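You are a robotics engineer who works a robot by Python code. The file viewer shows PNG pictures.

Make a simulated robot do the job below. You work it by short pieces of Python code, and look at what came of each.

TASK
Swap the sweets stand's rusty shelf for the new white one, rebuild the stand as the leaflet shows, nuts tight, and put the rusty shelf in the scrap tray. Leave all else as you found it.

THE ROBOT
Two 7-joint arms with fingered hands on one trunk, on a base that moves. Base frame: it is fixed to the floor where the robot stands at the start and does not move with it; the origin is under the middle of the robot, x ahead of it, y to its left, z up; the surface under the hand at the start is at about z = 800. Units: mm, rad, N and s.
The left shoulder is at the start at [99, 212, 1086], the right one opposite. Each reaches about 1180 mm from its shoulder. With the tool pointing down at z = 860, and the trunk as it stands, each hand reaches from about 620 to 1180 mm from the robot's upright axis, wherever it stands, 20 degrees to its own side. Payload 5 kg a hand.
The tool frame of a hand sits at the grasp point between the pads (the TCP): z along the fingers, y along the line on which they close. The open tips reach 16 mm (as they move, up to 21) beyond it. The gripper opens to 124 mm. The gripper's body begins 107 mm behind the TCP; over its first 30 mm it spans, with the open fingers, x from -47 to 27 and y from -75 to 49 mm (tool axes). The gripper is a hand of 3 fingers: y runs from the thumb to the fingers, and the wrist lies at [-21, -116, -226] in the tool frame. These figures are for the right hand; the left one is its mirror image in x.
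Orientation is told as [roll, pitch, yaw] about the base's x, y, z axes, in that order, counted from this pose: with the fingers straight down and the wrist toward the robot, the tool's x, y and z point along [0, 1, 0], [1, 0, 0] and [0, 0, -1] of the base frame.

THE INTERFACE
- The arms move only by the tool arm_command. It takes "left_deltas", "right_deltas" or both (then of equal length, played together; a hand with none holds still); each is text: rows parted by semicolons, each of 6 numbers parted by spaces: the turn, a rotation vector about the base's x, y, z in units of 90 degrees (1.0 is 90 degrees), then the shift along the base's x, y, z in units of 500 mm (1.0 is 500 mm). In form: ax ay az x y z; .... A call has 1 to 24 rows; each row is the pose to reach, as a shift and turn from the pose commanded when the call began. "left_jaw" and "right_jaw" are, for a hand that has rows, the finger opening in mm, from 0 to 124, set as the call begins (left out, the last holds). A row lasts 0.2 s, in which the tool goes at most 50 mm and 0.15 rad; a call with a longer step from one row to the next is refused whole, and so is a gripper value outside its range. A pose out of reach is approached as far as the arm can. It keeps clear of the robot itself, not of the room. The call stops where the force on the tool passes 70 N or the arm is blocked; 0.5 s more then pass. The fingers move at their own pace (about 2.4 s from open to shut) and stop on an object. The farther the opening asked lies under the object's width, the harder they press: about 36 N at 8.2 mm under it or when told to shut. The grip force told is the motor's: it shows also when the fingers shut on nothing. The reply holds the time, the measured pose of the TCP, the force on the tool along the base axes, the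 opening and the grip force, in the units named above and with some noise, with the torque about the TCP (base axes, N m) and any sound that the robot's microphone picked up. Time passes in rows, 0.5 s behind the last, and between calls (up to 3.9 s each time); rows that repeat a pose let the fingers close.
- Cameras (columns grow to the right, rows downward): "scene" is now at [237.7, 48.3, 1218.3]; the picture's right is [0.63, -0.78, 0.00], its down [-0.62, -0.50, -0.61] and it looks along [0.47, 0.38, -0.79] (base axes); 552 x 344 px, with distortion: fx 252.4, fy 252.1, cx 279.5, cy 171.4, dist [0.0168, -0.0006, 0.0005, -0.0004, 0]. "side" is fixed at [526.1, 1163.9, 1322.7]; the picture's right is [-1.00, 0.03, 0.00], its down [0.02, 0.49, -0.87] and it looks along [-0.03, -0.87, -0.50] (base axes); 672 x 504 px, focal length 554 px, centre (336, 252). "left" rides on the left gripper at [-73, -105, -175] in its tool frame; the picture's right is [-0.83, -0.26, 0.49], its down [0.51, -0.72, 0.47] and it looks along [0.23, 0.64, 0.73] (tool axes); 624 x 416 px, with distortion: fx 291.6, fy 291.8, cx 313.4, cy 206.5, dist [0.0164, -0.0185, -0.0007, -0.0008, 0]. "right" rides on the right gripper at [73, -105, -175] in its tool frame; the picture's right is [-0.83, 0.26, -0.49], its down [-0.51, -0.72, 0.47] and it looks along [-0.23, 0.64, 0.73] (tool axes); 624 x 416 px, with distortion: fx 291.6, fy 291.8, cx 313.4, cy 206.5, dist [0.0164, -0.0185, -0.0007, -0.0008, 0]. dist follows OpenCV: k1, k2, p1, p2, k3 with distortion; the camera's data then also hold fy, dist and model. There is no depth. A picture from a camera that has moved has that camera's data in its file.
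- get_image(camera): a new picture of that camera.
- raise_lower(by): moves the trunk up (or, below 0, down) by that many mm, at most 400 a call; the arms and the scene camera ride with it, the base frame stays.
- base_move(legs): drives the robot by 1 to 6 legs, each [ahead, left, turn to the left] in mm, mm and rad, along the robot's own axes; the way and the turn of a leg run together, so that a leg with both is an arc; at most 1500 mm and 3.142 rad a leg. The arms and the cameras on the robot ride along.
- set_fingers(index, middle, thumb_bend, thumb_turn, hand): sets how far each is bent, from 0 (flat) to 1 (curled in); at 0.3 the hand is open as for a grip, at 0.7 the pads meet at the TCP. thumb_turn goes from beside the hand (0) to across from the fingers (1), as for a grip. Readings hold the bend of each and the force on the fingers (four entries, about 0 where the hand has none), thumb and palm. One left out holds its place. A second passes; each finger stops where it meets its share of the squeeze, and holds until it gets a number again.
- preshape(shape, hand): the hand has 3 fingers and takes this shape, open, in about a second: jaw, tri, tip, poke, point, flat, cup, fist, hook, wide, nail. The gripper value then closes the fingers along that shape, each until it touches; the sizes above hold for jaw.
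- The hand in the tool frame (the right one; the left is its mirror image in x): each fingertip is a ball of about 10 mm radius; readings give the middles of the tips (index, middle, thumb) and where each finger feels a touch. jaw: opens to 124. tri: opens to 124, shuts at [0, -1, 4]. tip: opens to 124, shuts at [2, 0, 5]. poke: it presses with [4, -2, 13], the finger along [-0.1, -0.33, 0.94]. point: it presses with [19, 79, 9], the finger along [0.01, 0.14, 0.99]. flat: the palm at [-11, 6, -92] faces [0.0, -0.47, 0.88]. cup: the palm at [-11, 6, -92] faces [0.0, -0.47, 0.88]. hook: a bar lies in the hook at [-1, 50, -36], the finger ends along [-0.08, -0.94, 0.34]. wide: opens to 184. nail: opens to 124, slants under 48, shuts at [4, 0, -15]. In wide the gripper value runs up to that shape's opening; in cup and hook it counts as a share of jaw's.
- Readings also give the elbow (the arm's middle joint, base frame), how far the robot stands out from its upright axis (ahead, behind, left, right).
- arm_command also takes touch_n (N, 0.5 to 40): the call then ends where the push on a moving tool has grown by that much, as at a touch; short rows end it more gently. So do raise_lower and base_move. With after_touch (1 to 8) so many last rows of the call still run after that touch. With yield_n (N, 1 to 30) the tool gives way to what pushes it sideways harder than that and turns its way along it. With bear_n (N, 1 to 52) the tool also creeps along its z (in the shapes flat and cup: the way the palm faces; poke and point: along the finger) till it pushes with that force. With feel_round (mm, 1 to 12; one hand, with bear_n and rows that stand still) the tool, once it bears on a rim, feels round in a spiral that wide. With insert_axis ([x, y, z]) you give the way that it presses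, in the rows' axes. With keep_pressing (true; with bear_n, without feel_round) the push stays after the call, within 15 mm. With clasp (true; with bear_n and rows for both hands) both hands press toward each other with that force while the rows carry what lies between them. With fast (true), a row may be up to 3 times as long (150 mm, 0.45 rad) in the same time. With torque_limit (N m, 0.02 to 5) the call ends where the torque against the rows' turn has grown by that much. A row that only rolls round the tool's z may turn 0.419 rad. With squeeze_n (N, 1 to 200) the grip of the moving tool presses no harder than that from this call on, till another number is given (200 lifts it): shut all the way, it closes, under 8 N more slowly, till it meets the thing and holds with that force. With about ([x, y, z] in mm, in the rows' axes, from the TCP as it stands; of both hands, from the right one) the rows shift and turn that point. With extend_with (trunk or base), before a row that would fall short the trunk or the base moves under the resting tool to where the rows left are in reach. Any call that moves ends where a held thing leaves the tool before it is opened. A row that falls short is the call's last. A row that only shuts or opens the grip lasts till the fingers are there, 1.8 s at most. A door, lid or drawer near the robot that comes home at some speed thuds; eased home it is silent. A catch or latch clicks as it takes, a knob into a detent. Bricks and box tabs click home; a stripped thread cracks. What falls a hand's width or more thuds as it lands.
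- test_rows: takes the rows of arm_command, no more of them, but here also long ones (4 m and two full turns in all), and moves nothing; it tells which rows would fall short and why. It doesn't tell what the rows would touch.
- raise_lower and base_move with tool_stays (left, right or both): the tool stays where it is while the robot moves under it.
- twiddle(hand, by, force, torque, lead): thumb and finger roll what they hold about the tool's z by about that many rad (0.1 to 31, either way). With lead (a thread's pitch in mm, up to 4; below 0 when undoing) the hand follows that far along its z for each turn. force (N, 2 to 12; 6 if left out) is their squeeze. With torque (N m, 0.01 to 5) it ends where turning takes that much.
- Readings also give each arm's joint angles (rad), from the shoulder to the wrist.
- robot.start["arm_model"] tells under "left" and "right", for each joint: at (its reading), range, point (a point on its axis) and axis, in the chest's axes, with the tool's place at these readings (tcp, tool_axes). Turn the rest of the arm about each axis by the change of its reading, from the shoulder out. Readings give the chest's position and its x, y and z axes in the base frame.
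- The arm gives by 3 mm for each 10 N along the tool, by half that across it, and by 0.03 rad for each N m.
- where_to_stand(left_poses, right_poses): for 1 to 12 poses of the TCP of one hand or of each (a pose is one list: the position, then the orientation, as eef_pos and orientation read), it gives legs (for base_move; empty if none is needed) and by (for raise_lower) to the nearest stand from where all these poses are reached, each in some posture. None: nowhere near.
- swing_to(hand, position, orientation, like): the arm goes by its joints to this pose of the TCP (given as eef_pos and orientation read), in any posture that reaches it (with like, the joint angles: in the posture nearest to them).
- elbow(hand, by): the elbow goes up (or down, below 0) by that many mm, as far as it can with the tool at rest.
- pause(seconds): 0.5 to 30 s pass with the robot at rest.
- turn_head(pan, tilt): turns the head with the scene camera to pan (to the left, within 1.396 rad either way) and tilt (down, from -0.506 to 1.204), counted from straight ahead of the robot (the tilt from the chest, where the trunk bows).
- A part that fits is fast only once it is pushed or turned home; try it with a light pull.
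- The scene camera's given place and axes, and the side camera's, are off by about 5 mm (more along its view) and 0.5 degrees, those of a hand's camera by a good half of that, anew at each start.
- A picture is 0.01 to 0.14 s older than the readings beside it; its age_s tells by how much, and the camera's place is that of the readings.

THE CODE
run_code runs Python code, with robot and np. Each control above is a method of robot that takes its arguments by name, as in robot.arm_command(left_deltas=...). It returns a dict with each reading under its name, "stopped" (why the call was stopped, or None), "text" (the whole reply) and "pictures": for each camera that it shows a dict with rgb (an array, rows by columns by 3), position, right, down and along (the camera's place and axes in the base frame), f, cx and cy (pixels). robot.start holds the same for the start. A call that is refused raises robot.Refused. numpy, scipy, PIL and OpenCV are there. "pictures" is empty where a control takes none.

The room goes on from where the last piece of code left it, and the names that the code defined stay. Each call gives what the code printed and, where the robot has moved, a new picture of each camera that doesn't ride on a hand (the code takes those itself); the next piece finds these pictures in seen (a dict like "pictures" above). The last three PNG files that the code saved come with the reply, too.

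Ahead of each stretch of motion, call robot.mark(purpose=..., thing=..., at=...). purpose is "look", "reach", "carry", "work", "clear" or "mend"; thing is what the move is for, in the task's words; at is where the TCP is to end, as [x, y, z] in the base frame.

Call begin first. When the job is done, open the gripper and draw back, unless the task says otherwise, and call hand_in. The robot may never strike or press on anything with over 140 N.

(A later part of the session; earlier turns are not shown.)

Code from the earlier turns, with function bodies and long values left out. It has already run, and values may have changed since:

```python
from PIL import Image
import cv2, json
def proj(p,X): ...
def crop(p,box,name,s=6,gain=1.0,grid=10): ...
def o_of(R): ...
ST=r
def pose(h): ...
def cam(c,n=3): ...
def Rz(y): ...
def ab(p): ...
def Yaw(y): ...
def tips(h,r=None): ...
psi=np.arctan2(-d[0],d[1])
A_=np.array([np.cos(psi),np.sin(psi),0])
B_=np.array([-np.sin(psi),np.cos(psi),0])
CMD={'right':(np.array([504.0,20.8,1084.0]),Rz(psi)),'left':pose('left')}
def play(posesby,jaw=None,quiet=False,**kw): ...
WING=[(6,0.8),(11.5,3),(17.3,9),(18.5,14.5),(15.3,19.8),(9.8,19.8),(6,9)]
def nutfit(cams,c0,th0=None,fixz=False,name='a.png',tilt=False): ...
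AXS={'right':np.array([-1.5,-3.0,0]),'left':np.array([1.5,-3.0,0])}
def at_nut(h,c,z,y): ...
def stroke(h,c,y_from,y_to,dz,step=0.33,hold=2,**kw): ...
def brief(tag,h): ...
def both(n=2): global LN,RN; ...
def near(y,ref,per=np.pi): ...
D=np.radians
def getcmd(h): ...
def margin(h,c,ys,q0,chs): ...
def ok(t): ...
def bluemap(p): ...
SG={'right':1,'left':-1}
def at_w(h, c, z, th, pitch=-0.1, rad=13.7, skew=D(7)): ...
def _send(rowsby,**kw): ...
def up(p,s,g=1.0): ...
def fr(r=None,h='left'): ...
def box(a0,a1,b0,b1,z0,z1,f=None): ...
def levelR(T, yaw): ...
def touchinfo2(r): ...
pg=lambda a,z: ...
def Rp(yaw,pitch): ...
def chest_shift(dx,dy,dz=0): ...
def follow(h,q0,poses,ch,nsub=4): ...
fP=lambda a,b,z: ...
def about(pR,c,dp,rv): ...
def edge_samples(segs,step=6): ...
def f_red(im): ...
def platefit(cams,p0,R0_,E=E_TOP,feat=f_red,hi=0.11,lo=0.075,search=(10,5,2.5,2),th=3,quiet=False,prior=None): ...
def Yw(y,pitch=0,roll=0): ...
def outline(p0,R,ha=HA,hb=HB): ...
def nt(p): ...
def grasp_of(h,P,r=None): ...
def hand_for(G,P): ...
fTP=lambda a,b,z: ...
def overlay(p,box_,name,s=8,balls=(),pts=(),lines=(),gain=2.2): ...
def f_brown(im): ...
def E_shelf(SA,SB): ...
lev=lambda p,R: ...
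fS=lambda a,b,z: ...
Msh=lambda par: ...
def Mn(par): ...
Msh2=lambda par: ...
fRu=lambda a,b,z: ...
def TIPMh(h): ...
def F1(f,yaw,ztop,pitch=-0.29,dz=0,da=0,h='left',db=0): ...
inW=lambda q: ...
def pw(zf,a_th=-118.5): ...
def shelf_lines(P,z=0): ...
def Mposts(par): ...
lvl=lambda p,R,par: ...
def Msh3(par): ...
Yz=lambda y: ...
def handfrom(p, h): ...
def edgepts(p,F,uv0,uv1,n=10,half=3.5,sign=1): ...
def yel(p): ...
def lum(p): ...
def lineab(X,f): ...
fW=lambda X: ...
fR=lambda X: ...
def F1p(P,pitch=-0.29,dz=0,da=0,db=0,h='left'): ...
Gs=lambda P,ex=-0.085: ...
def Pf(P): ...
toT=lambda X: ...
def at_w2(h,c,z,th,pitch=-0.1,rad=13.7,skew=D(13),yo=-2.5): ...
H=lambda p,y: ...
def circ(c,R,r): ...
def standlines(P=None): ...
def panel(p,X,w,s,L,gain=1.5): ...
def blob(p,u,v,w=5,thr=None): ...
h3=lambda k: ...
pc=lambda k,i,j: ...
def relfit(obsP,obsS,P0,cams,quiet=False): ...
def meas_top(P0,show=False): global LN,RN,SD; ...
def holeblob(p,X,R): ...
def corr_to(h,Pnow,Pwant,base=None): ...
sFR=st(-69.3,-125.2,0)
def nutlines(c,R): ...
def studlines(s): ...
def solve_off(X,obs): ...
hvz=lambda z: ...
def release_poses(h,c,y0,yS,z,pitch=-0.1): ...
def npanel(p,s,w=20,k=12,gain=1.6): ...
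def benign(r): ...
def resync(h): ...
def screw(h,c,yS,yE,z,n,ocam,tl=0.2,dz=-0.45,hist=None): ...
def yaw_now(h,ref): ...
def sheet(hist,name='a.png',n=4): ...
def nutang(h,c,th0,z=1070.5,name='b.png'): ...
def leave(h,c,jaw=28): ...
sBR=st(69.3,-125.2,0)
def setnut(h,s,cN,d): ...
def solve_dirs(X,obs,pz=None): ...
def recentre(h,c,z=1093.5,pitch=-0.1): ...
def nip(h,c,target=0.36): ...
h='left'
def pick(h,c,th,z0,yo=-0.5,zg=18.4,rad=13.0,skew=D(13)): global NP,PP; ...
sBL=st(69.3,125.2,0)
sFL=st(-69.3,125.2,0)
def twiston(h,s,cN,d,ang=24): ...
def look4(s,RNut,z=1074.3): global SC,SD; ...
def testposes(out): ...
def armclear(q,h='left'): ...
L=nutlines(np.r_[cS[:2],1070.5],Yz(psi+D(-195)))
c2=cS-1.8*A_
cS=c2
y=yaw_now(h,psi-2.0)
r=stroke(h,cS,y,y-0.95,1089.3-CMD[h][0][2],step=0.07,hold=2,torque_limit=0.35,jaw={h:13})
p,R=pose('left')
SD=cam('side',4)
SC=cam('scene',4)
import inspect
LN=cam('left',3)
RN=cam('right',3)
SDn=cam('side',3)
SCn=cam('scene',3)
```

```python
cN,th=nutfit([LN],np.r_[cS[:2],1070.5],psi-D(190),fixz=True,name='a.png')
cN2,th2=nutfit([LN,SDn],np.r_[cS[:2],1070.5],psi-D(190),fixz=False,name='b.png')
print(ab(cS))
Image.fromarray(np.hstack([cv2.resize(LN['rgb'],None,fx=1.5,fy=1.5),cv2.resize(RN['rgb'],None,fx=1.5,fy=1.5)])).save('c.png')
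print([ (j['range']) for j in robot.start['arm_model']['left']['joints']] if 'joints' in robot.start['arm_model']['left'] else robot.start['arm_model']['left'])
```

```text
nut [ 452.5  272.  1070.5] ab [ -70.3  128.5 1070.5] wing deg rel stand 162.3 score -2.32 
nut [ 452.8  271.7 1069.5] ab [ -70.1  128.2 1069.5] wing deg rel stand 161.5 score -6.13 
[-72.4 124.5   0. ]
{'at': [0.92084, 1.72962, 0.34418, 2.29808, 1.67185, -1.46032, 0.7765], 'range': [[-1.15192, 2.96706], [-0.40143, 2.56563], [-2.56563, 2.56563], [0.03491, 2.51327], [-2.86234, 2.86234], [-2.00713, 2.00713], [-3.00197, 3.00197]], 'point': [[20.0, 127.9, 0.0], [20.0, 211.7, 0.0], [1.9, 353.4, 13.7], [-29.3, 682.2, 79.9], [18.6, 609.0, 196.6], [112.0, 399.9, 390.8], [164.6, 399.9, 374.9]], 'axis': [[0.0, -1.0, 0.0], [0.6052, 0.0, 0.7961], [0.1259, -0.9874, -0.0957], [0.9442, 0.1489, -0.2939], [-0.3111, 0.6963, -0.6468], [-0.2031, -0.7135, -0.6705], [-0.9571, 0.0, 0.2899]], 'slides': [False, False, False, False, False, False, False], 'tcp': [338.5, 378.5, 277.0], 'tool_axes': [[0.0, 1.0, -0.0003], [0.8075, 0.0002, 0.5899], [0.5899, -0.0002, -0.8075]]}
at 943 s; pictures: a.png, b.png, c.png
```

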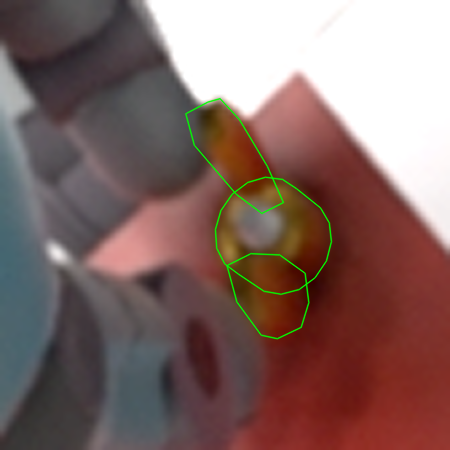

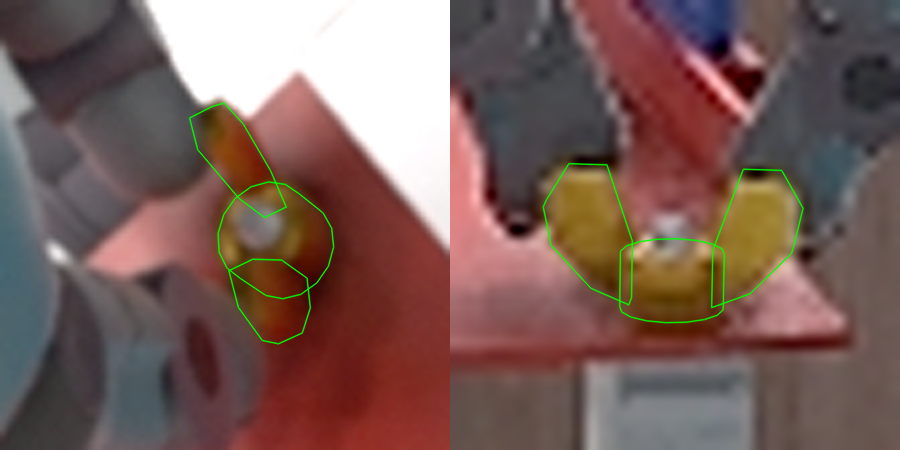

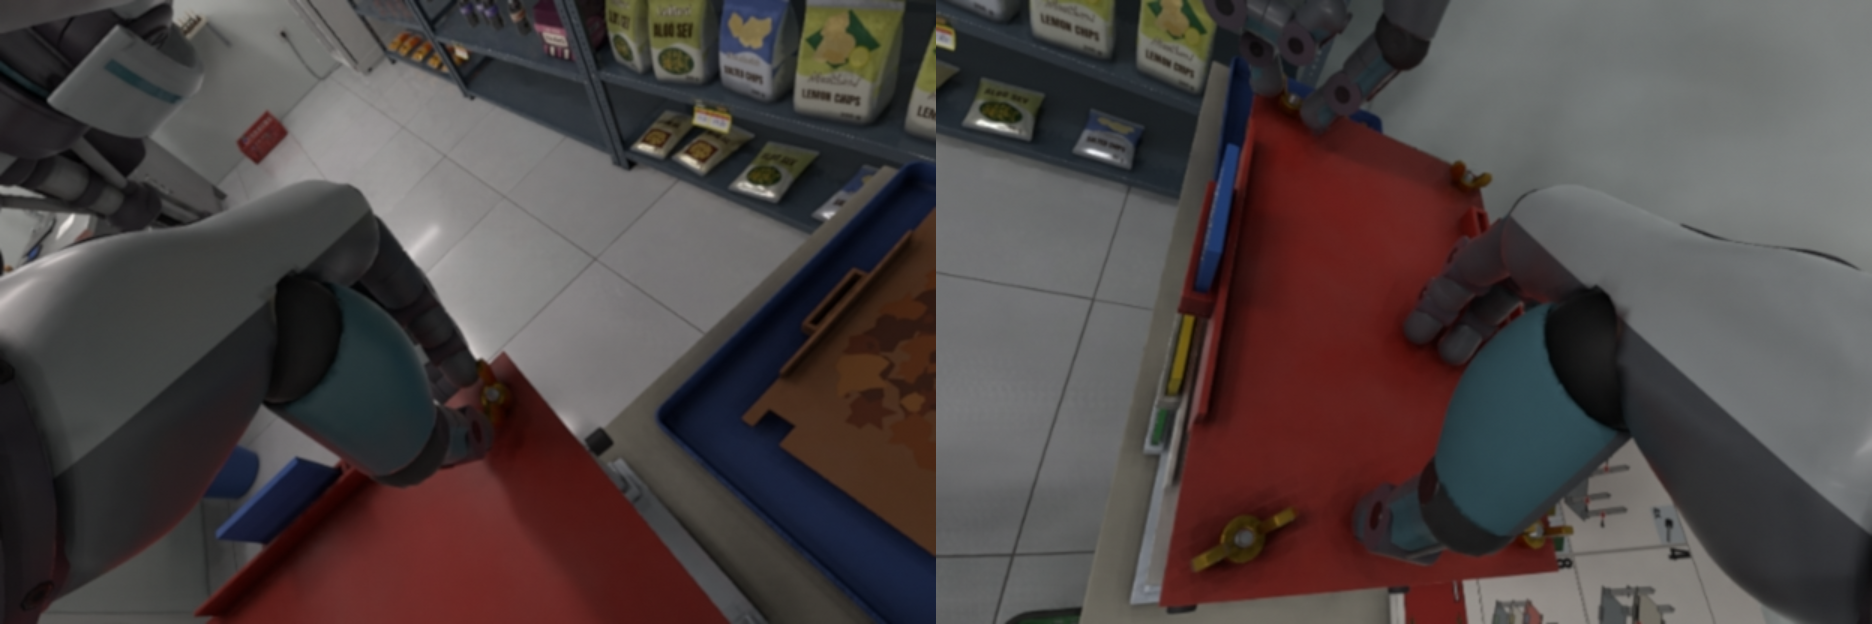

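```python
print(ab(sFR),ab(sBR),ab(sBL),ab(sFL))
a1=nutfit([RN],np.r_[sFR[:2],1070.5],None,fixz=True,name='a.png')
a2=nutfit([SDn],np.r_[sBL[:2],1070.5],None,fixz=True,name='b.png')
a3=nutfit([SCn],np.r_[sFR[:2],1070.5],None,fixz=True,name='c.png')
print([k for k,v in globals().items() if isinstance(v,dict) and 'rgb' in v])
```

```text
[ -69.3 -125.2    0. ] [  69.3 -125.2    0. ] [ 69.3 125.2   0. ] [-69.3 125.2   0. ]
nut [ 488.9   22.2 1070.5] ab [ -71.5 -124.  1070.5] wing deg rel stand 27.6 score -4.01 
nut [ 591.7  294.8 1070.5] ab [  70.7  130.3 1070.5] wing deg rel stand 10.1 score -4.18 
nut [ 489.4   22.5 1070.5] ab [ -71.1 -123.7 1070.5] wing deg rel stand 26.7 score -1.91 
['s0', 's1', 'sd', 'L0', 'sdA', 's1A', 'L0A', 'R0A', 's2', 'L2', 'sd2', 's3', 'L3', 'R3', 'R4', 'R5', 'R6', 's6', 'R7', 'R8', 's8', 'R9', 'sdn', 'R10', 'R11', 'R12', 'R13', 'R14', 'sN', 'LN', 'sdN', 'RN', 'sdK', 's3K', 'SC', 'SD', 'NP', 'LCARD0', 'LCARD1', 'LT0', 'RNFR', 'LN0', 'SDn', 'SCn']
at 943 s; pictures: a.png, b.png, c.png
```

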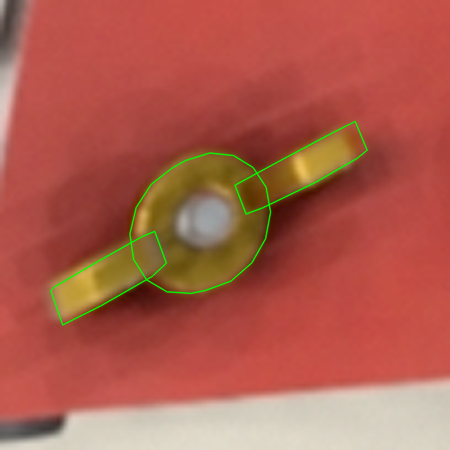

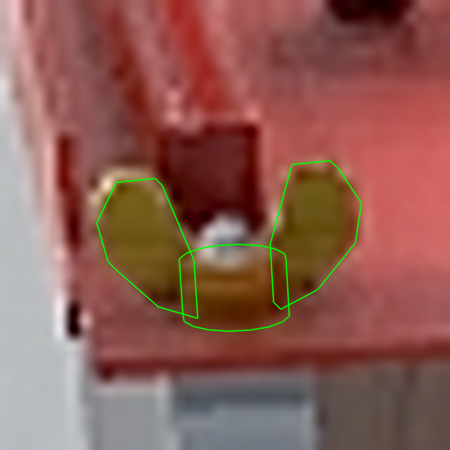

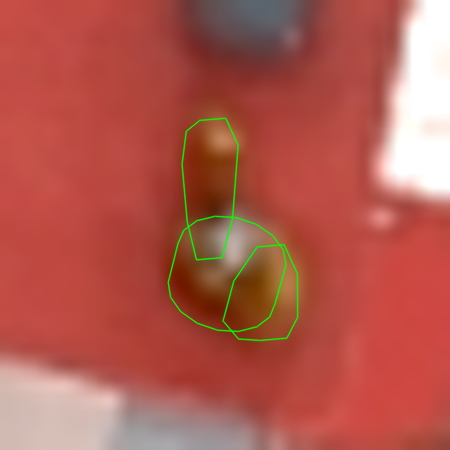

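```python
h='left'; y0=yaw_now(h,psi-D(195)); p0=CMD[h][0].copy(); print(np.degrees(y0-psi),p0)
cF=np.r_[452.3,271.0,0]
yA=psi-D(128); zt=1115.
ps=[(p0-2*B_+[0,0,1],Rz(y0+.02)),(p0-3*B_+[0,0,6],Rz(y0+.06)),(p0-3*B_+[0,0,16],Rz(y0+.14))]
pe=at_nut(h,cF,zt,y0+.28)[0]; ps.append((0.5*(pe+p0-3*B_)*[1,1,0]+[0,0,zt],Rz(y0+.27)))
n=7
for t in np.linspace(0,1,n+1)[1:]:
    ps.append(at_nut(h,cF,zt,y0+.27+(yA-y0-.27)*t))
ps+= [ps[-1]]
if ok(testposes({h:ps})):
    robot.mark(purpose='mend',thing='front left wing nut',at=[float(x) for x in ps[-1][0].round(1)])
    r=play({h:ps},jaw={h:26})
    if r['stopped']: resync(h)
    LN=cam('left',3); cN,th=nutfit([LN],np.r_[cF[:2],1070.5],psi-D(198),fixz=True,name='a.png')
    brief('l','left'); brief('r','right')
```

```text
-195.46945009097826 [ 450.40980568  262.39228772 1092.24386787]
['every row is in reach']
t 946.5 stopped: None
left pos [455.6, 270.7, 1114.6] ori [0.007, -0.001, -2.086] err [ 1.5 -0.4 -0.4] [-0.004 -0.006 -0.001] F [0.1, -0.4, -0.9] M [-0.01, 0.02, -0.02] w 26.0 gf 0.2 q [2.327, 1.168, -1.936, 1.84, 2.353, -1.471, -1.545]
nut [ 450.4  268.7 1070.5] ab [ -72.9  125.6 1070.5] wing deg rel stand 154.7 score -0.68 
l t 946.5 stop None z 1114.6 err [ 1.5 -0.4 -0.4] F [0.1, -0.4, -0.9] Mz -0.02 w 26.0 touch None ff [0. 0. 0.] []
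r t 946.5 stop None z 1086.2 err [0.9 1.3 9.2] F [0.0, 1.5, 15.4] Mz 0.02 w 79.8 touch [[14.7, 53.3, 14.8], [-15.6, 47.5, 15.2], [4.1, -56.2, 14.8]] ff [0.3 1.  0.3] []
at 947 s; pictures: scene, side, a.png
```

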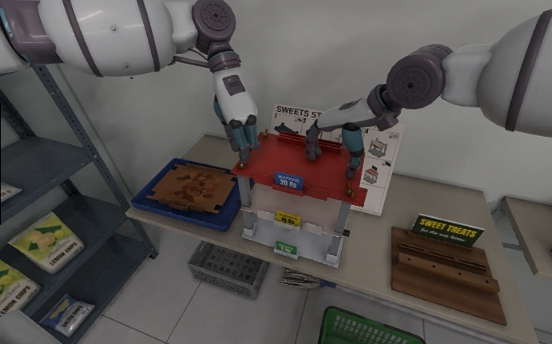

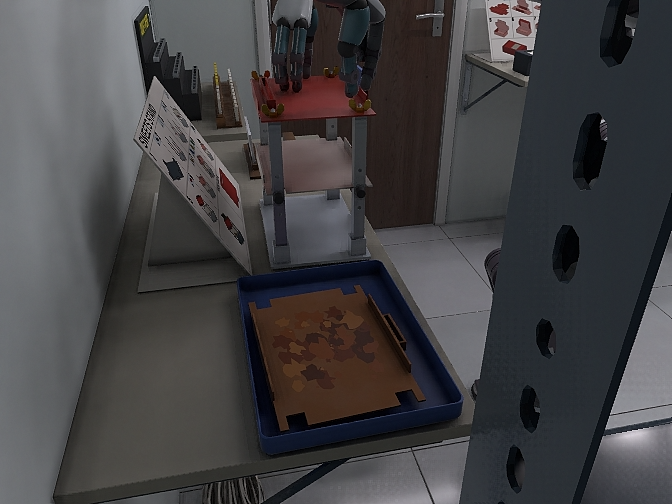

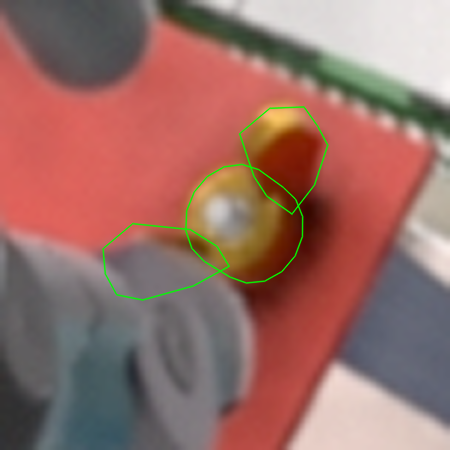

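```python
SD2=cam('side',4); SC2=cam('scene',4); RN2=cam('right',3)
for p in (SDn,SD2):
    nutfit([p],np.r_[sBL[:2],1070.5],psi+D(10),fixz=True,name=None)
nutfit([SD2],np.r_[cS[:2],1070.5],psi-D(198),fixz=True,name='a.png')
nutfit([RN2],np.r_[sFR[:2],1070.5],psi+D(27),fixz=True,name=None)
nutfit([SC2],np.r_[sFR[:2],1070.5],psi+D(27),fixz=True,name=None)
nutfit([SC2],np.r_[cS[:2],1070.5],psi-D(198),fixz=True,name='b.png')
nutfit([LN,SD2,SC2],np.r_[cS[:2],1070.5],psi-D(198),fixz=True,name='c.png')
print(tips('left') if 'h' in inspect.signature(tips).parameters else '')
print(ST['left_fingertips'])
```

```text
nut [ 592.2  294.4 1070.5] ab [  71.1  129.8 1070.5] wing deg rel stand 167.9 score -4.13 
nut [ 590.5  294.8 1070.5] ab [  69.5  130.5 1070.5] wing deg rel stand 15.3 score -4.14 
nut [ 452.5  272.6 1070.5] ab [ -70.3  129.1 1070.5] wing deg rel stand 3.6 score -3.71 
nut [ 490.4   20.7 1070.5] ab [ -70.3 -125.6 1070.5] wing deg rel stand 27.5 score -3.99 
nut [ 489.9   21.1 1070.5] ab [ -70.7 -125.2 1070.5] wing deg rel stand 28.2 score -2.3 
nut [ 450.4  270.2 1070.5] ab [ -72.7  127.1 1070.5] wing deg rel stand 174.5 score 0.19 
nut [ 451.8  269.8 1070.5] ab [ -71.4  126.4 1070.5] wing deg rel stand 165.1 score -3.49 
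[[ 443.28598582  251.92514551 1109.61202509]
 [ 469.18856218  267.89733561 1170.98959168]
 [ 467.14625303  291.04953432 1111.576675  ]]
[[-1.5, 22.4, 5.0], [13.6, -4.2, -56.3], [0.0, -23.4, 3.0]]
at 947 s; pictures: a.png, b.png, c.png
```

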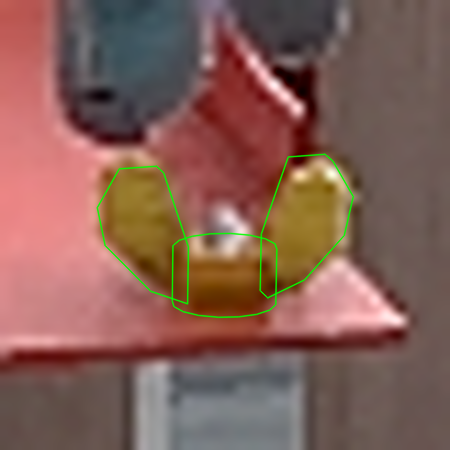

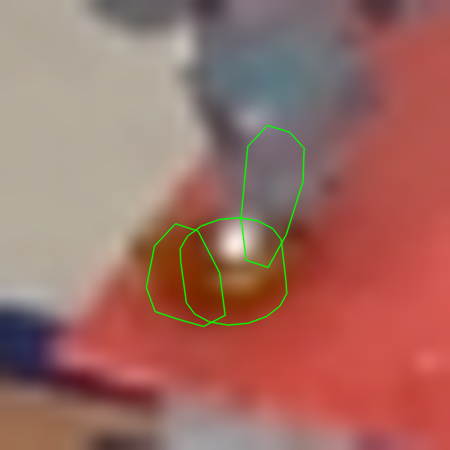

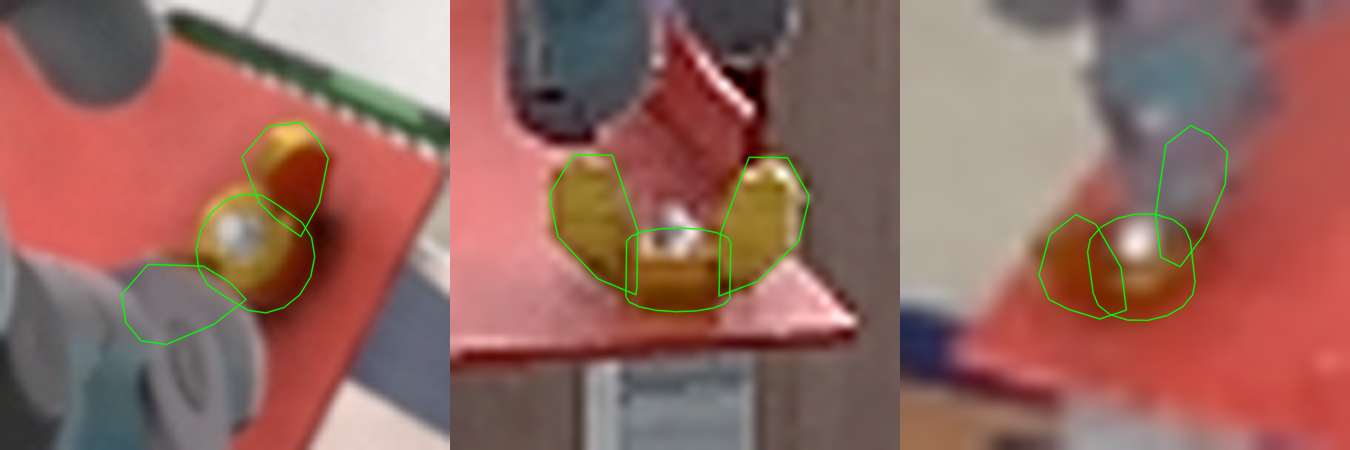

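```python
cF=np.r_[450.2,269.0,0]
y0=yaw_now(h,yA)
ps=[at_nut(h,cF,z,y0-d) for z,d in ((1111,0.02),(1103,.05),(1095,.09),(1090.5,.13),(1089.3,.16),(1089.3,.16))]
robot.mark(purpose='work',thing='front left wing nut',at=[float(x) for x in ps[-1][0].round(1)])
r=play({h:ps},jaw={h:19},quiet=True); brief('down',h)
if not r['stopped'] and np.linalg.norm(r['left_force'])<4:
    y=yaw_now(h,yA); m0=r['left_moment'][2]
    r=stroke(h,cF,y,psi-D(174),0,step=0.06,hold=2,torque_limit=round(0.34-max(m0,0),2),jaw={h:13}); brief('tight',h)
    if r['stopped']: resync(h)
    print(r['left_moment'],r['left_fingertips'],np.degrees(near(o_of(pose(h)[1])[2],y,2*np.pi)-psi))
LN=cam('left',3); cN,th=nutfit([LN],np.r_[cF[:2],1070.5],psi-D(198),fixz=True,name='a.png')
```

```text
down t 948.6 stop None z 1089.3 err [ 0.2 -0.4  0. ] F [0.0, 0.3, 0.3] Mz 0.0 w 17.9 touch None ff [0. 0. 0.] []
tight t 951.9 stop None z 1090.7 err [ 0.7 -1.   1.4] F [4.02, -5.09, 6.92] Mz 0.16 w 12.0 touch None ff [0. 0. 0.] []
[-0.15, -0.09, 0.16] [[-3.3, 13.8, 4.0], [13.7, -4.6, -62.7], [-1.4, -15.7, 3.3]] -173.85832389524248
nut [ 442.6  273.6 1070.5] ab [ -79.9  131.6 1070.5] wing deg rel stand 17.4 score 0.07
at 952 s; pictures: scene, side, a.png
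```

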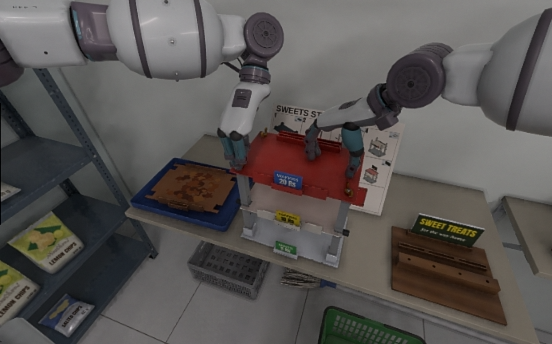

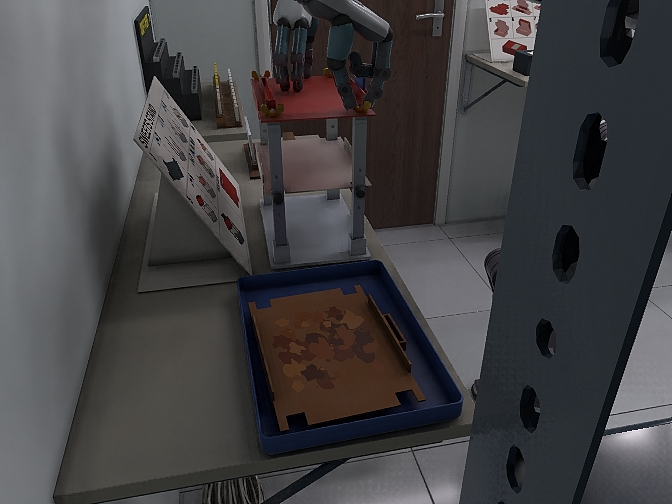

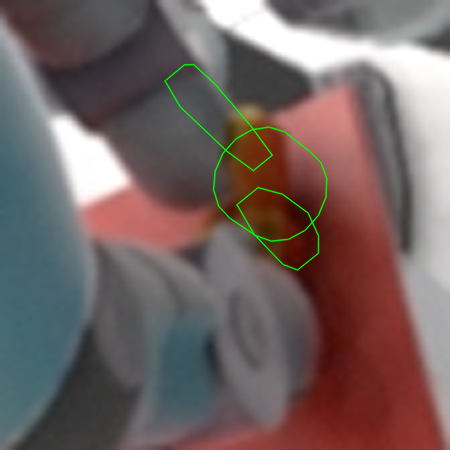

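```python
SD3=cam('side',4); SC3=cam('scene',4); RN3=cam('right',3)
L=nutlines(np.r_[cF[:2],1070.5],psi-D(200)) if True else None
Image.fromarray(np.hstack([npanel(SD2,cS,w=25,k=12),npanel(SD3,cS,w=25,k=12),npanel(RN3,cS,w=25,k=12)])).save('b.png')
Image.fromarray(np.hstack([npanel(LN,cS,w=40,k=8),overlay(LN,tuple(int(x) for x in np.r_[proj(LN,np.r_[cS[:2],1083])[0].round()-40,proj(LN,np.r_[cS[:2],1083])[0].round()+40]),'tmp.png',8,lines=L,gain=1.6)])).save('c.png')
nutfit([SD3,RN3],np.r_[cS[:2],1070.5],None,fixz=True,name='a.png')
print(ST['text'])
```

```text
Traceback (most recent call last):
  File "code246", line 2, in <module>
    L=nutlines(np.r_[cF[:2],1070.5],psi-D(200)) if True else None
      ~~~~~~~~^^^^^^^^^^^^^^^^^^^^^^^^^^^^^^^^^
  File "code194", line 6, in nutlines
    L=[circ(c,R,7.5),circ(c+R[:,2]*8,R,7.5),circ(c+R[:,2]*8,R,3.3)]
       ~~~~^^^^^^^^^
  File "code183", line 4, in circ
    def circ(c,R,r): return [c+R@np.array([r*np.cos(t),r*np.sin(t),0]) for t in np.linspace(0,2*np.pi,17)]
                               ~^~~~~~~~~~~~~~~~~~~~~~~~~~~~~~~~~~~~~~
ValueError: matmul: Input operand 0 does not have enough dimensions (has 0, gufunc core with signature (n?,k),(k,m?)->(n?,m?) requires 1)
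at 957 s; pictures: none, as the robot has not moved
```

```python
L=nutlines(np.r_[cF[:2],1070.5],Yaw(psi-D(200)))
Image.fromarray(np.hstack([npanel(SD2,cS,w=25,k=12),npanel(SD3,cS,w=25,k=12),npanel(RN3,cS,w=25,k=12)])).save('b.png')
uv=proj(LN,np.r_[cS[:2],1083])[0].round()
i1=npanel(LN,cS,w=40,k=8); i2=overlay(LN,tuple(int(x) for x in np.r_[uv-40,uv+40]),'tmp.png',8,lines=L,gain=1.6)
Image.fromarray(np.hstack([i1,i2])).save('c.png')
nutfit([SD3,RN3],np.r_[cS[:2],1070.5],None,fixz=True,name='a.png')
print(ST['text'])
Image.open('b.png').save('b2.png'); Image.open('c.png').save('c2.png'); Image.open('a.png').save('a2.png')
```

```text
nut [ 451.4  266.9 1070.5] ab [ -72.2  123.6 1070.5] wing deg rel stand 128.1 score -1.0 
time_s: 951.9
left_eef_pos: [452.2, 266.8, 1090.7]
left_orientation: [0.008, 0.004, -2.885]
left_force: [4.6, -6.1, 7.8]
left_mean force: [4.02, -5.09, 6.92]
left_moment: [-0.15, -0.09, 0.16]
left_grip_width: 12.0
left_finger_force: 1.8
left_shape: tip
left_bend: [0.66, 0.96, 0.66, 1.0]
left_finger forces: [0.0, 0.0, 0.0, 0.0, 0.0, 0.1]
left_fingertips: [[-3.3, 13.8, 4.0], [13.7, -4.6, -62.7], [-1.4, -15.7, 3.3]]
left_joint angles: [2.26, 0.998, -1.913, 1.803, 2.25, -1.805, -2.136]
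left_elbow: [219.1, 540.2, 1362.7]
right_eef_pos: [551.1, 82.7, 1085.9]
right_orientation: [-0.006, -0.001, 1.338]
right_force: [-0.7, 0.9, 23.7]
right_mean force: [-0.95, 1.97, 19.68]
right_still pressing with: 20
right_moment: [0.04, 0.19, 0.01]
right_grip_width: 79.6
right_finger_force: 0.7
right_shape: jaw
right_bend: [0.44, 0.44, 0.44, 1.0]
right_finger forces: [0.1, 0.0, 0.0, 0.1, 0.1, 0.0]
right_fingertips: [[9.0, 50.0, 5.4], [-15.1, 50.3, 4.2], [0.2, -49.6, 4.6]]
right_joint angles: [2.274, 0.461, -1.916, 1.826, 1.803, -0.667, -0.009]
right_elbow: [410.3, -441.1, 1419.3]
left joints allow a turn about the tool's z of: [1.047, -4.712]
trunk travel left (down, up): [-483.0, 81.0]
robot x, y, heading: [-88.7, -70.2, 0.05]
stands out: [742.0, 260.0, 684.0, 478.0]
chest position: [-53.1, -68.8, 1298.0]
chest axes: [[0.9249, 0.0442, -0.3775], [-0.0474, 0.9989, 0.0008], [0.3771, 0.0171, 0.926]]
head pan, tilt: [0.45, 0.721]
at 957 s; pictures: b2.png, c2.png, a2.png
```

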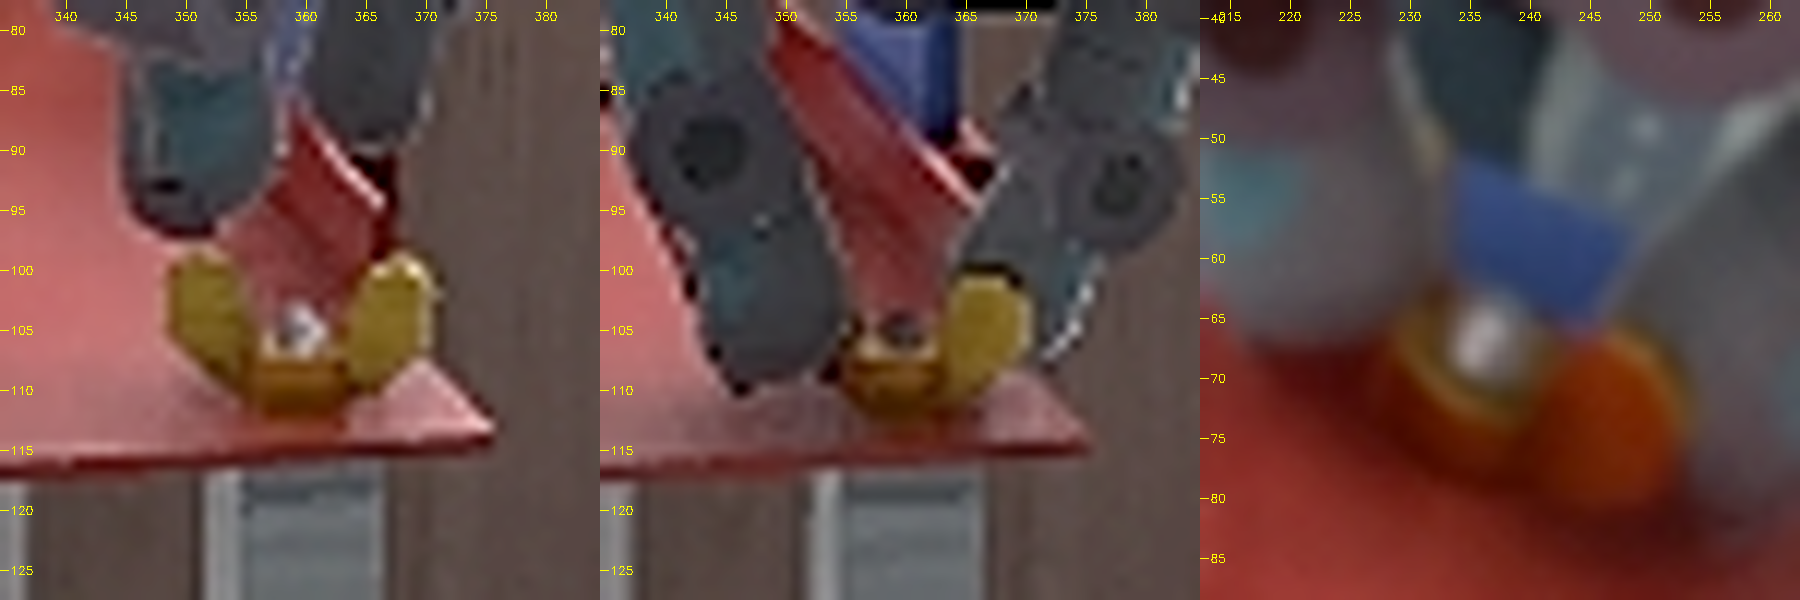

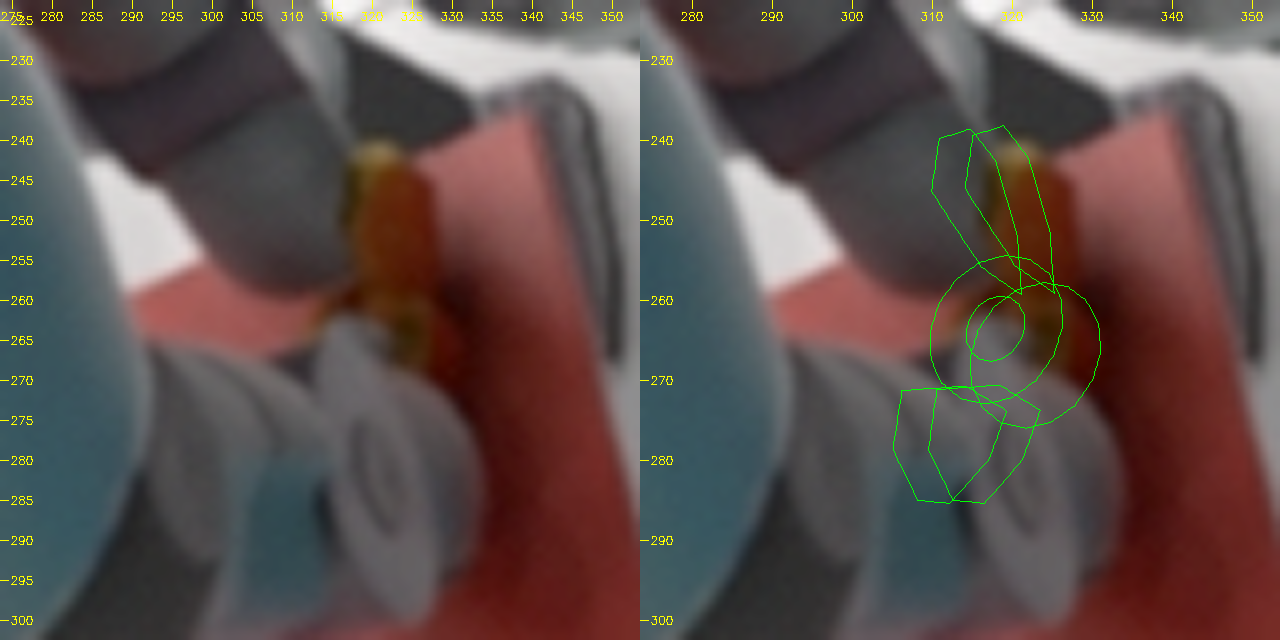

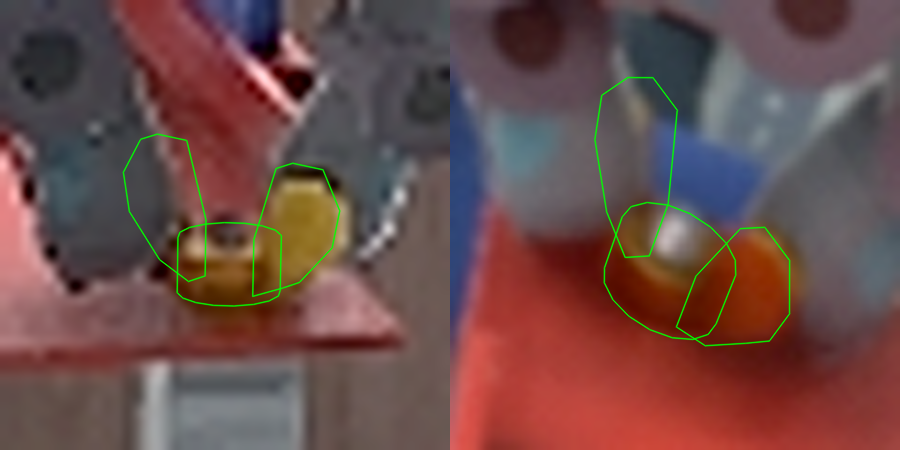

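```python
y=yaw_now(h,yA); c2=cF+np.r_[1.0,-1.4,0]
ps=[at_nut(h,cF+(c2-cF)*min(1,(i+1)/2),1089.3,y-0.045*(i+1)) for i in range(7)]; ps+=[ps[-1]]*2
if ok(testposes({h:ps})):
    r=play({h:ps},quiet=True,torque_limit=0.17); brief('tight',h)
    if r['stopped']: resync(h)
    print(r['left_moment'],r['left_fingertips'],np.degrees(near(o_of(pose(h)[1])[2],y,2*np.pi)-psi))
LN2=cam('left',3); SD4=cam('side',4); RN4=cam('right',3)
uv=proj(LN2,np.r_[cS[:2],1083])[0].round()
i1=npanel(LN2,cS,w=40,k=8); i2=overlay(LN2,tuple(int(x) for x in np.r_[uv-40,uv+40]),'tmp.png',8,lines=nutlines(np.r_[cF[:2],1070.5],Yaw(psi-D(220))),gain=1.6)
b=np.hstack([npanel(SD3,cS,w=20,k=11),npanel(SD4,cS,w=20,k=11),npanel(RN3,cS,w=20,k=11),npanel(RN4,cS,w=20,k=11)])
Image.fromarray(np.hstack([i1,i2])).save('c.png'); Image.fromarray(b).save('b.png')
```

```text
['every row is in reach']
tight t 963.5 stop stopped in row 6 (left hand): the torque grew by the amount asked; the commanded pose is now the measured one z 1094.4 err [ 0.5 -0.6  1.5] F [3.7, -3.8, 5.1] Mz 0.13 w 12.5 touch [None, None, [2.9, -14.1, 6.7]] ff [0.1 0.  0.3] []
[0.11, -0.09, 0.13] [[-3.4, 16.3, 5.2], [13.2, -4.3, -58.8], [-1.4, -19.8, 4.4]] -186.5779869471468
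at 965 s; pictures: scene, side, tmp.png, c.png, b.png
```

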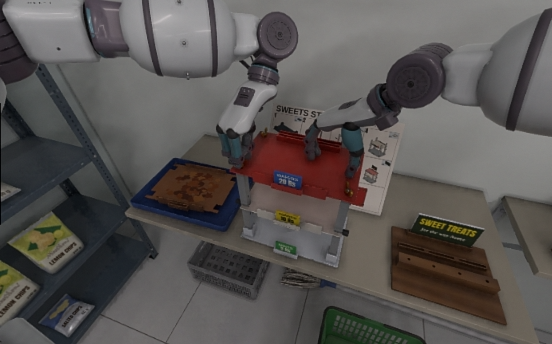

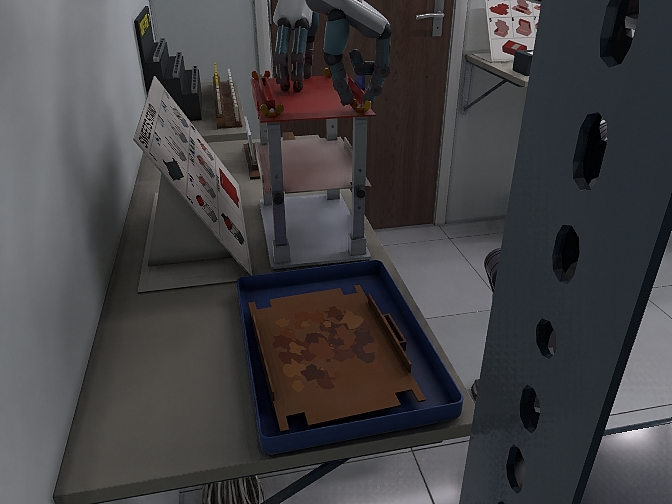

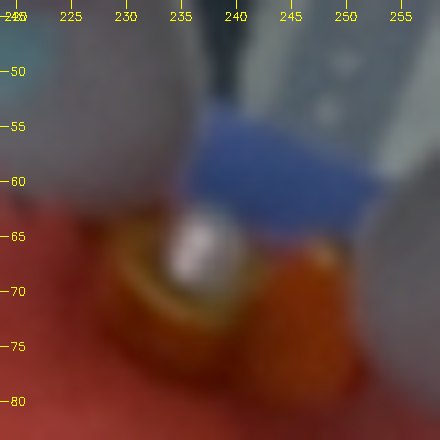

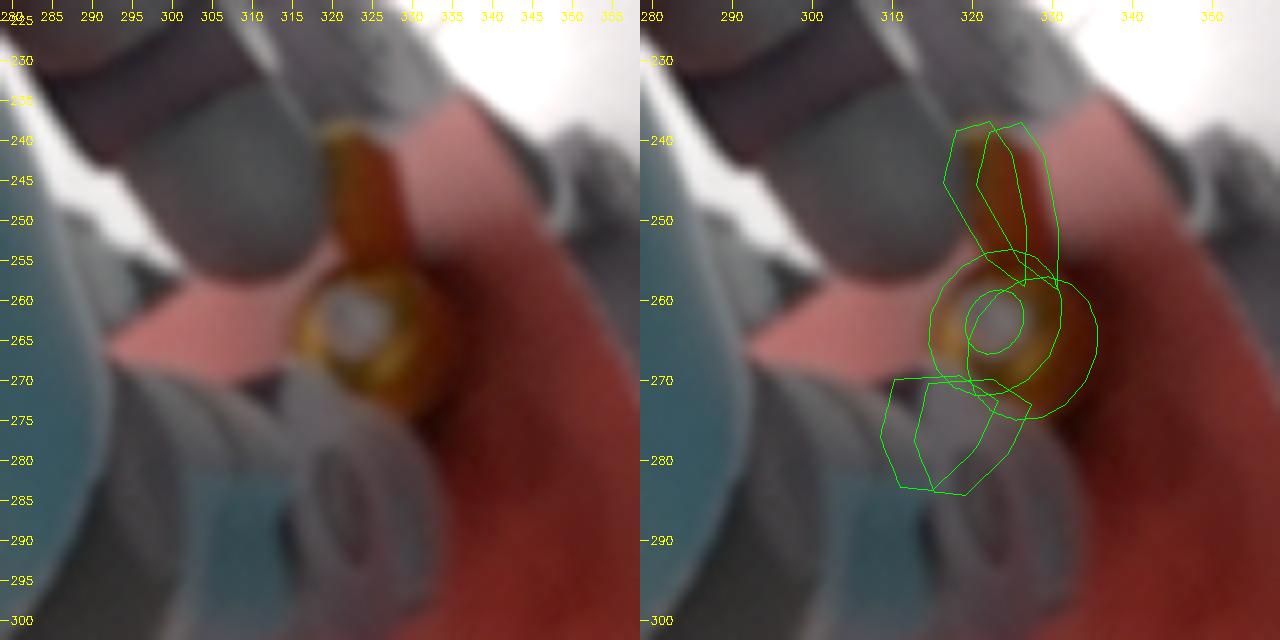

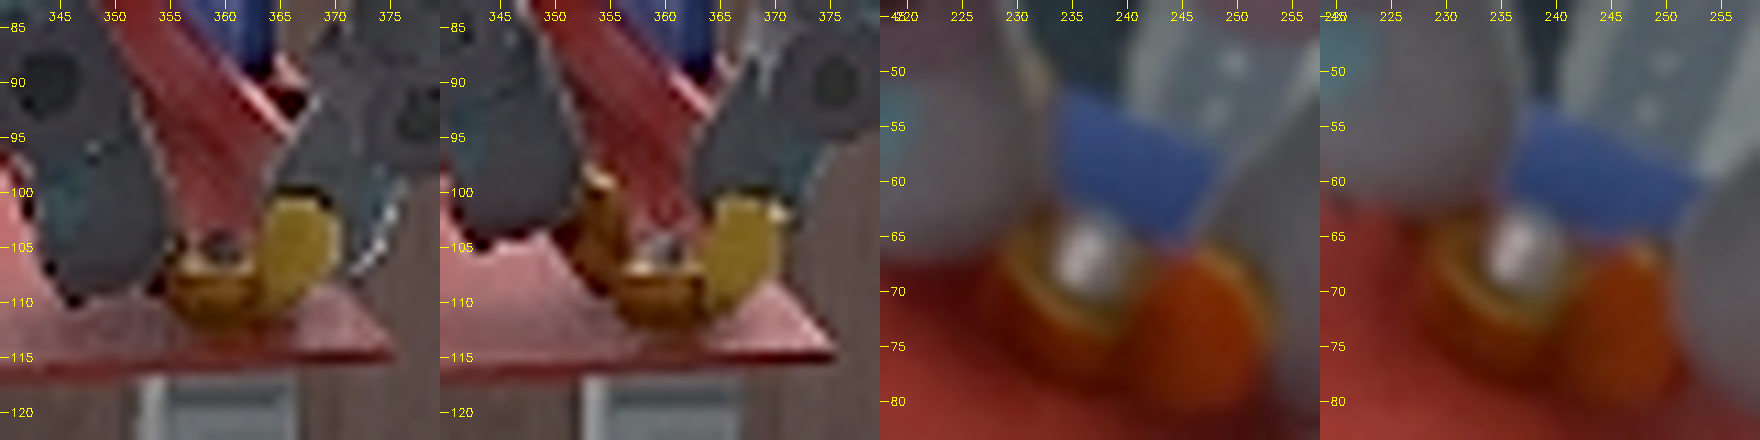

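```python
print(WING)
y0=yaw_now(h,psi-D(187)); yB=psi+D(28); z0=CMD[h][0][2]; zt=1115.
ps=[at_nut(h,cF,z0+.5,y0+.12),at_nut(h,cF,z0+4,y0+.24),at_nut(h,cF,z0+13,y0+.36),at_nut(h,cF,zt,y0+.49)]
ya=y0+.49; n=int(np.ceil((yB-ya)/0.38)); tt=np.r_[.8,np.ones(n-1),.5]; tt=np.cumsum(tt)/tt.sum()
ps+=[at_nut(h,cF,zt,ya+(yB-ya)*t) for t in tt]; ps+=[ps[-1]]
if ok(testposes({h:ps})):
    robot.mark(purpose='reach',thing='front left wing nut',at=[float(x) for x in ps[-1][0].round(1)])
    r=play({h:ps},jaw={h:26})
    if r['stopped']: resync(h)
    LN=cam('left',3); cN,th=nutfit([LN],np.r_[cF[:2],1070.5],psi-D(220),fixz=True,name='a.png')
    SD5=cam('side',4); nutfit([SD5],np.r_[cF[:2],1070.5],psi-D(220),fixz=True,name='b.png')
    brief('l','left'); brief('r','right')
```

```text
[(6, 0.8), (11.5, 3), (17.3, 9), (18.5, 14.5), (15.3, 19.8), (9.8, 19.8), (6, 9)]
['every row is in reach']
t 972.4 stopped: None
left pos [449.1, 270.6, 1114.0] ori [-0.005, -0.014, 0.63] err [ 0.6  1.  -1. ] [ 0.004 -0.014 -0.008] F [-0.3, -0.3, 1.1] M [0.0, -0.02, 0.0] w 25.5 gf 0.1 q [2.464, 1.237, -2.004, 2.419, 1.065, -1.592, 1.745]
nut [ 451.7  268.  1070.5] ab [ -71.8  124.7 1070.5] wing deg rel stand 144.8 score -0.7 
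nut [ 452.7  272.2 1070.5] ab [ -70.1  128.6 1070.5] wing deg rel stand 136.1 score -3.81 
l t 972.4 stop None z 1114.0 err [ 0.6  1.  -1. ] F [-0.3, -0.3, 1.1] Mz 0.0 w 25.5 touch None ff [0.1 0.  0. ] []
r t 972.4 stop None z 1085.3 err [-0.3  2.1  8.3] F [-0.1, -0.4, 24.2] Mz 0.02 w 80.0 touch None ff [0.1 0.  0. ] []
at 974 s; pictures: scene, side, a.png, b.png
```

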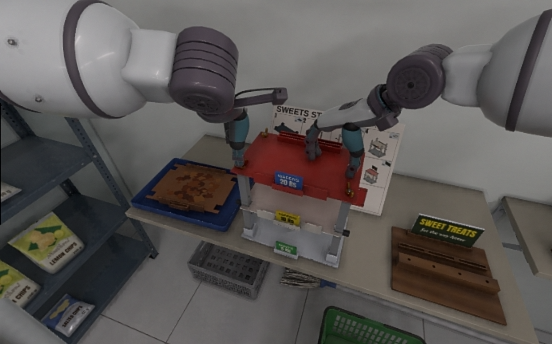

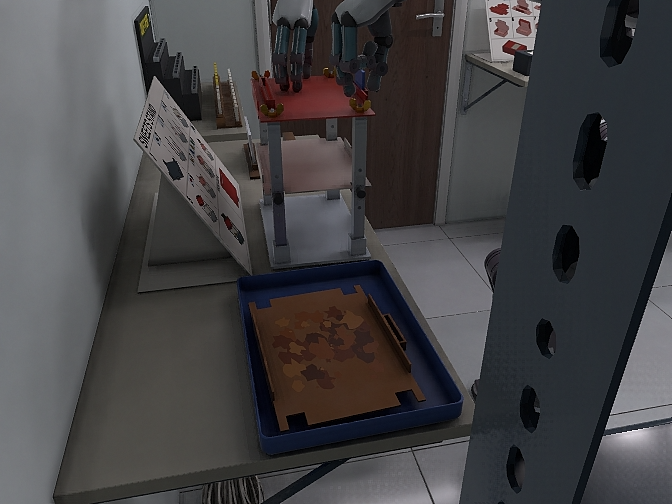

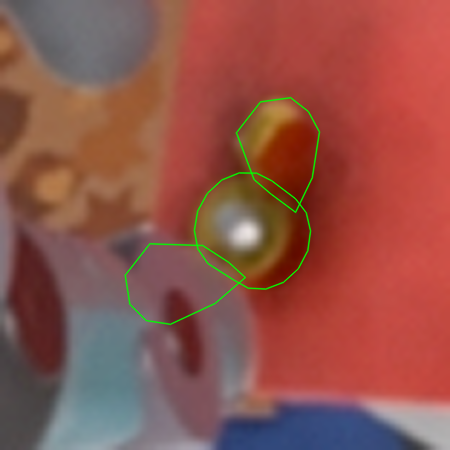

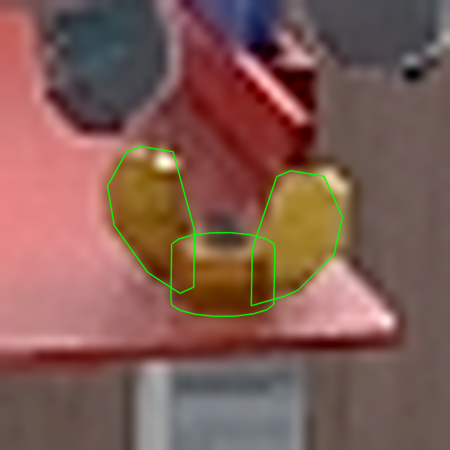

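```python
cF=np.r_[451.2,267.6,0]
y0=yaw_now(h,yB)
ps=[at_nut(h,cF,z,y0-d) for z,d in ((1111,0.01),(1103,.04),(1095,.07),(1090,.10),(1088.3,.13),(1088.3,.13))]
robot.mark(purpose='work',thing='front left wing nut',at=[float(x) for x in ps[-1][0].round(1)])
r=play({h:ps},jaw={h:20},quiet=True); brief('down',h)
if not r['stopped'] and np.linalg.norm(r['left_force'])<4:
    y=yaw_now(h,yB); m0=r['left_moment'][2]
    r=stroke(h,cF,y,psi-D(22),0,step=0.055,hold=2,torque_limit=round(0.33-max(m0,0),2),jaw={h:14}); brief('tight',h)
    if r['stopped']: resync(h)
    print(r['left_moment'],r['left_fingertips'],np.degrees(near(o_of(pose(h)[1])[2],y,2*np.pi)-psi))
LN2=cam('left',3); SD6=cam('side',4); RN6=cam('right',3)
uv=proj(LN2,np.r_[cS[:2],1083])[0].round()
i1=npanel(LN2,cS,w=40,k=8); i2=overlay(LN2,tuple(int(x) for x in np.r_[uv-40,uv+40]),'tmp.png',8,lines=nutlines(np.r_[451.7,268,1070.5],Yaw(psi-D(220))),gain=1.6)
b=np.hstack([npanel(SD5,cS,w=20,k=11),npanel(SD6,cS,w=20,k=11),npanel(RN4,cS,w=20,k=11),npanel(RN6,cS,w=20,k=11)])
Image.fromarray(np.hstack([i1,i2])).save('c.png'); Image.fromarray(b).save('b.png')
```

```text
down t 975.2 stop None z 1087.7 err [ 0.2  0.7 -0.6] F [0.1, 0.3, 0.8] Mz -0.01 w 19.2 touch None ff [0. 0. 0.] []
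tight t 978.5 stop stopped in row 10 (left hand): the torque grew by the amount asked; the commanded pose is now the measured one z 1092.6 err [-0.5  0.7  1.9] F [-3.5, 4.4, 6.2] Mz 0.09 w 13.0 touch [None, None, [3.1, -13.5, 4.5]] ff [0.1 0.1 0.5] []
[-0.11, 0.12, 0.09] [[-1.8, 16.5, 5.0], [12.1, -4.0, -61.7], [-2.6, -17.2, 4.4]] -6.3254645989897815
at 980 s; pictures: scene, side, tmp.png, c.png, b.png
```

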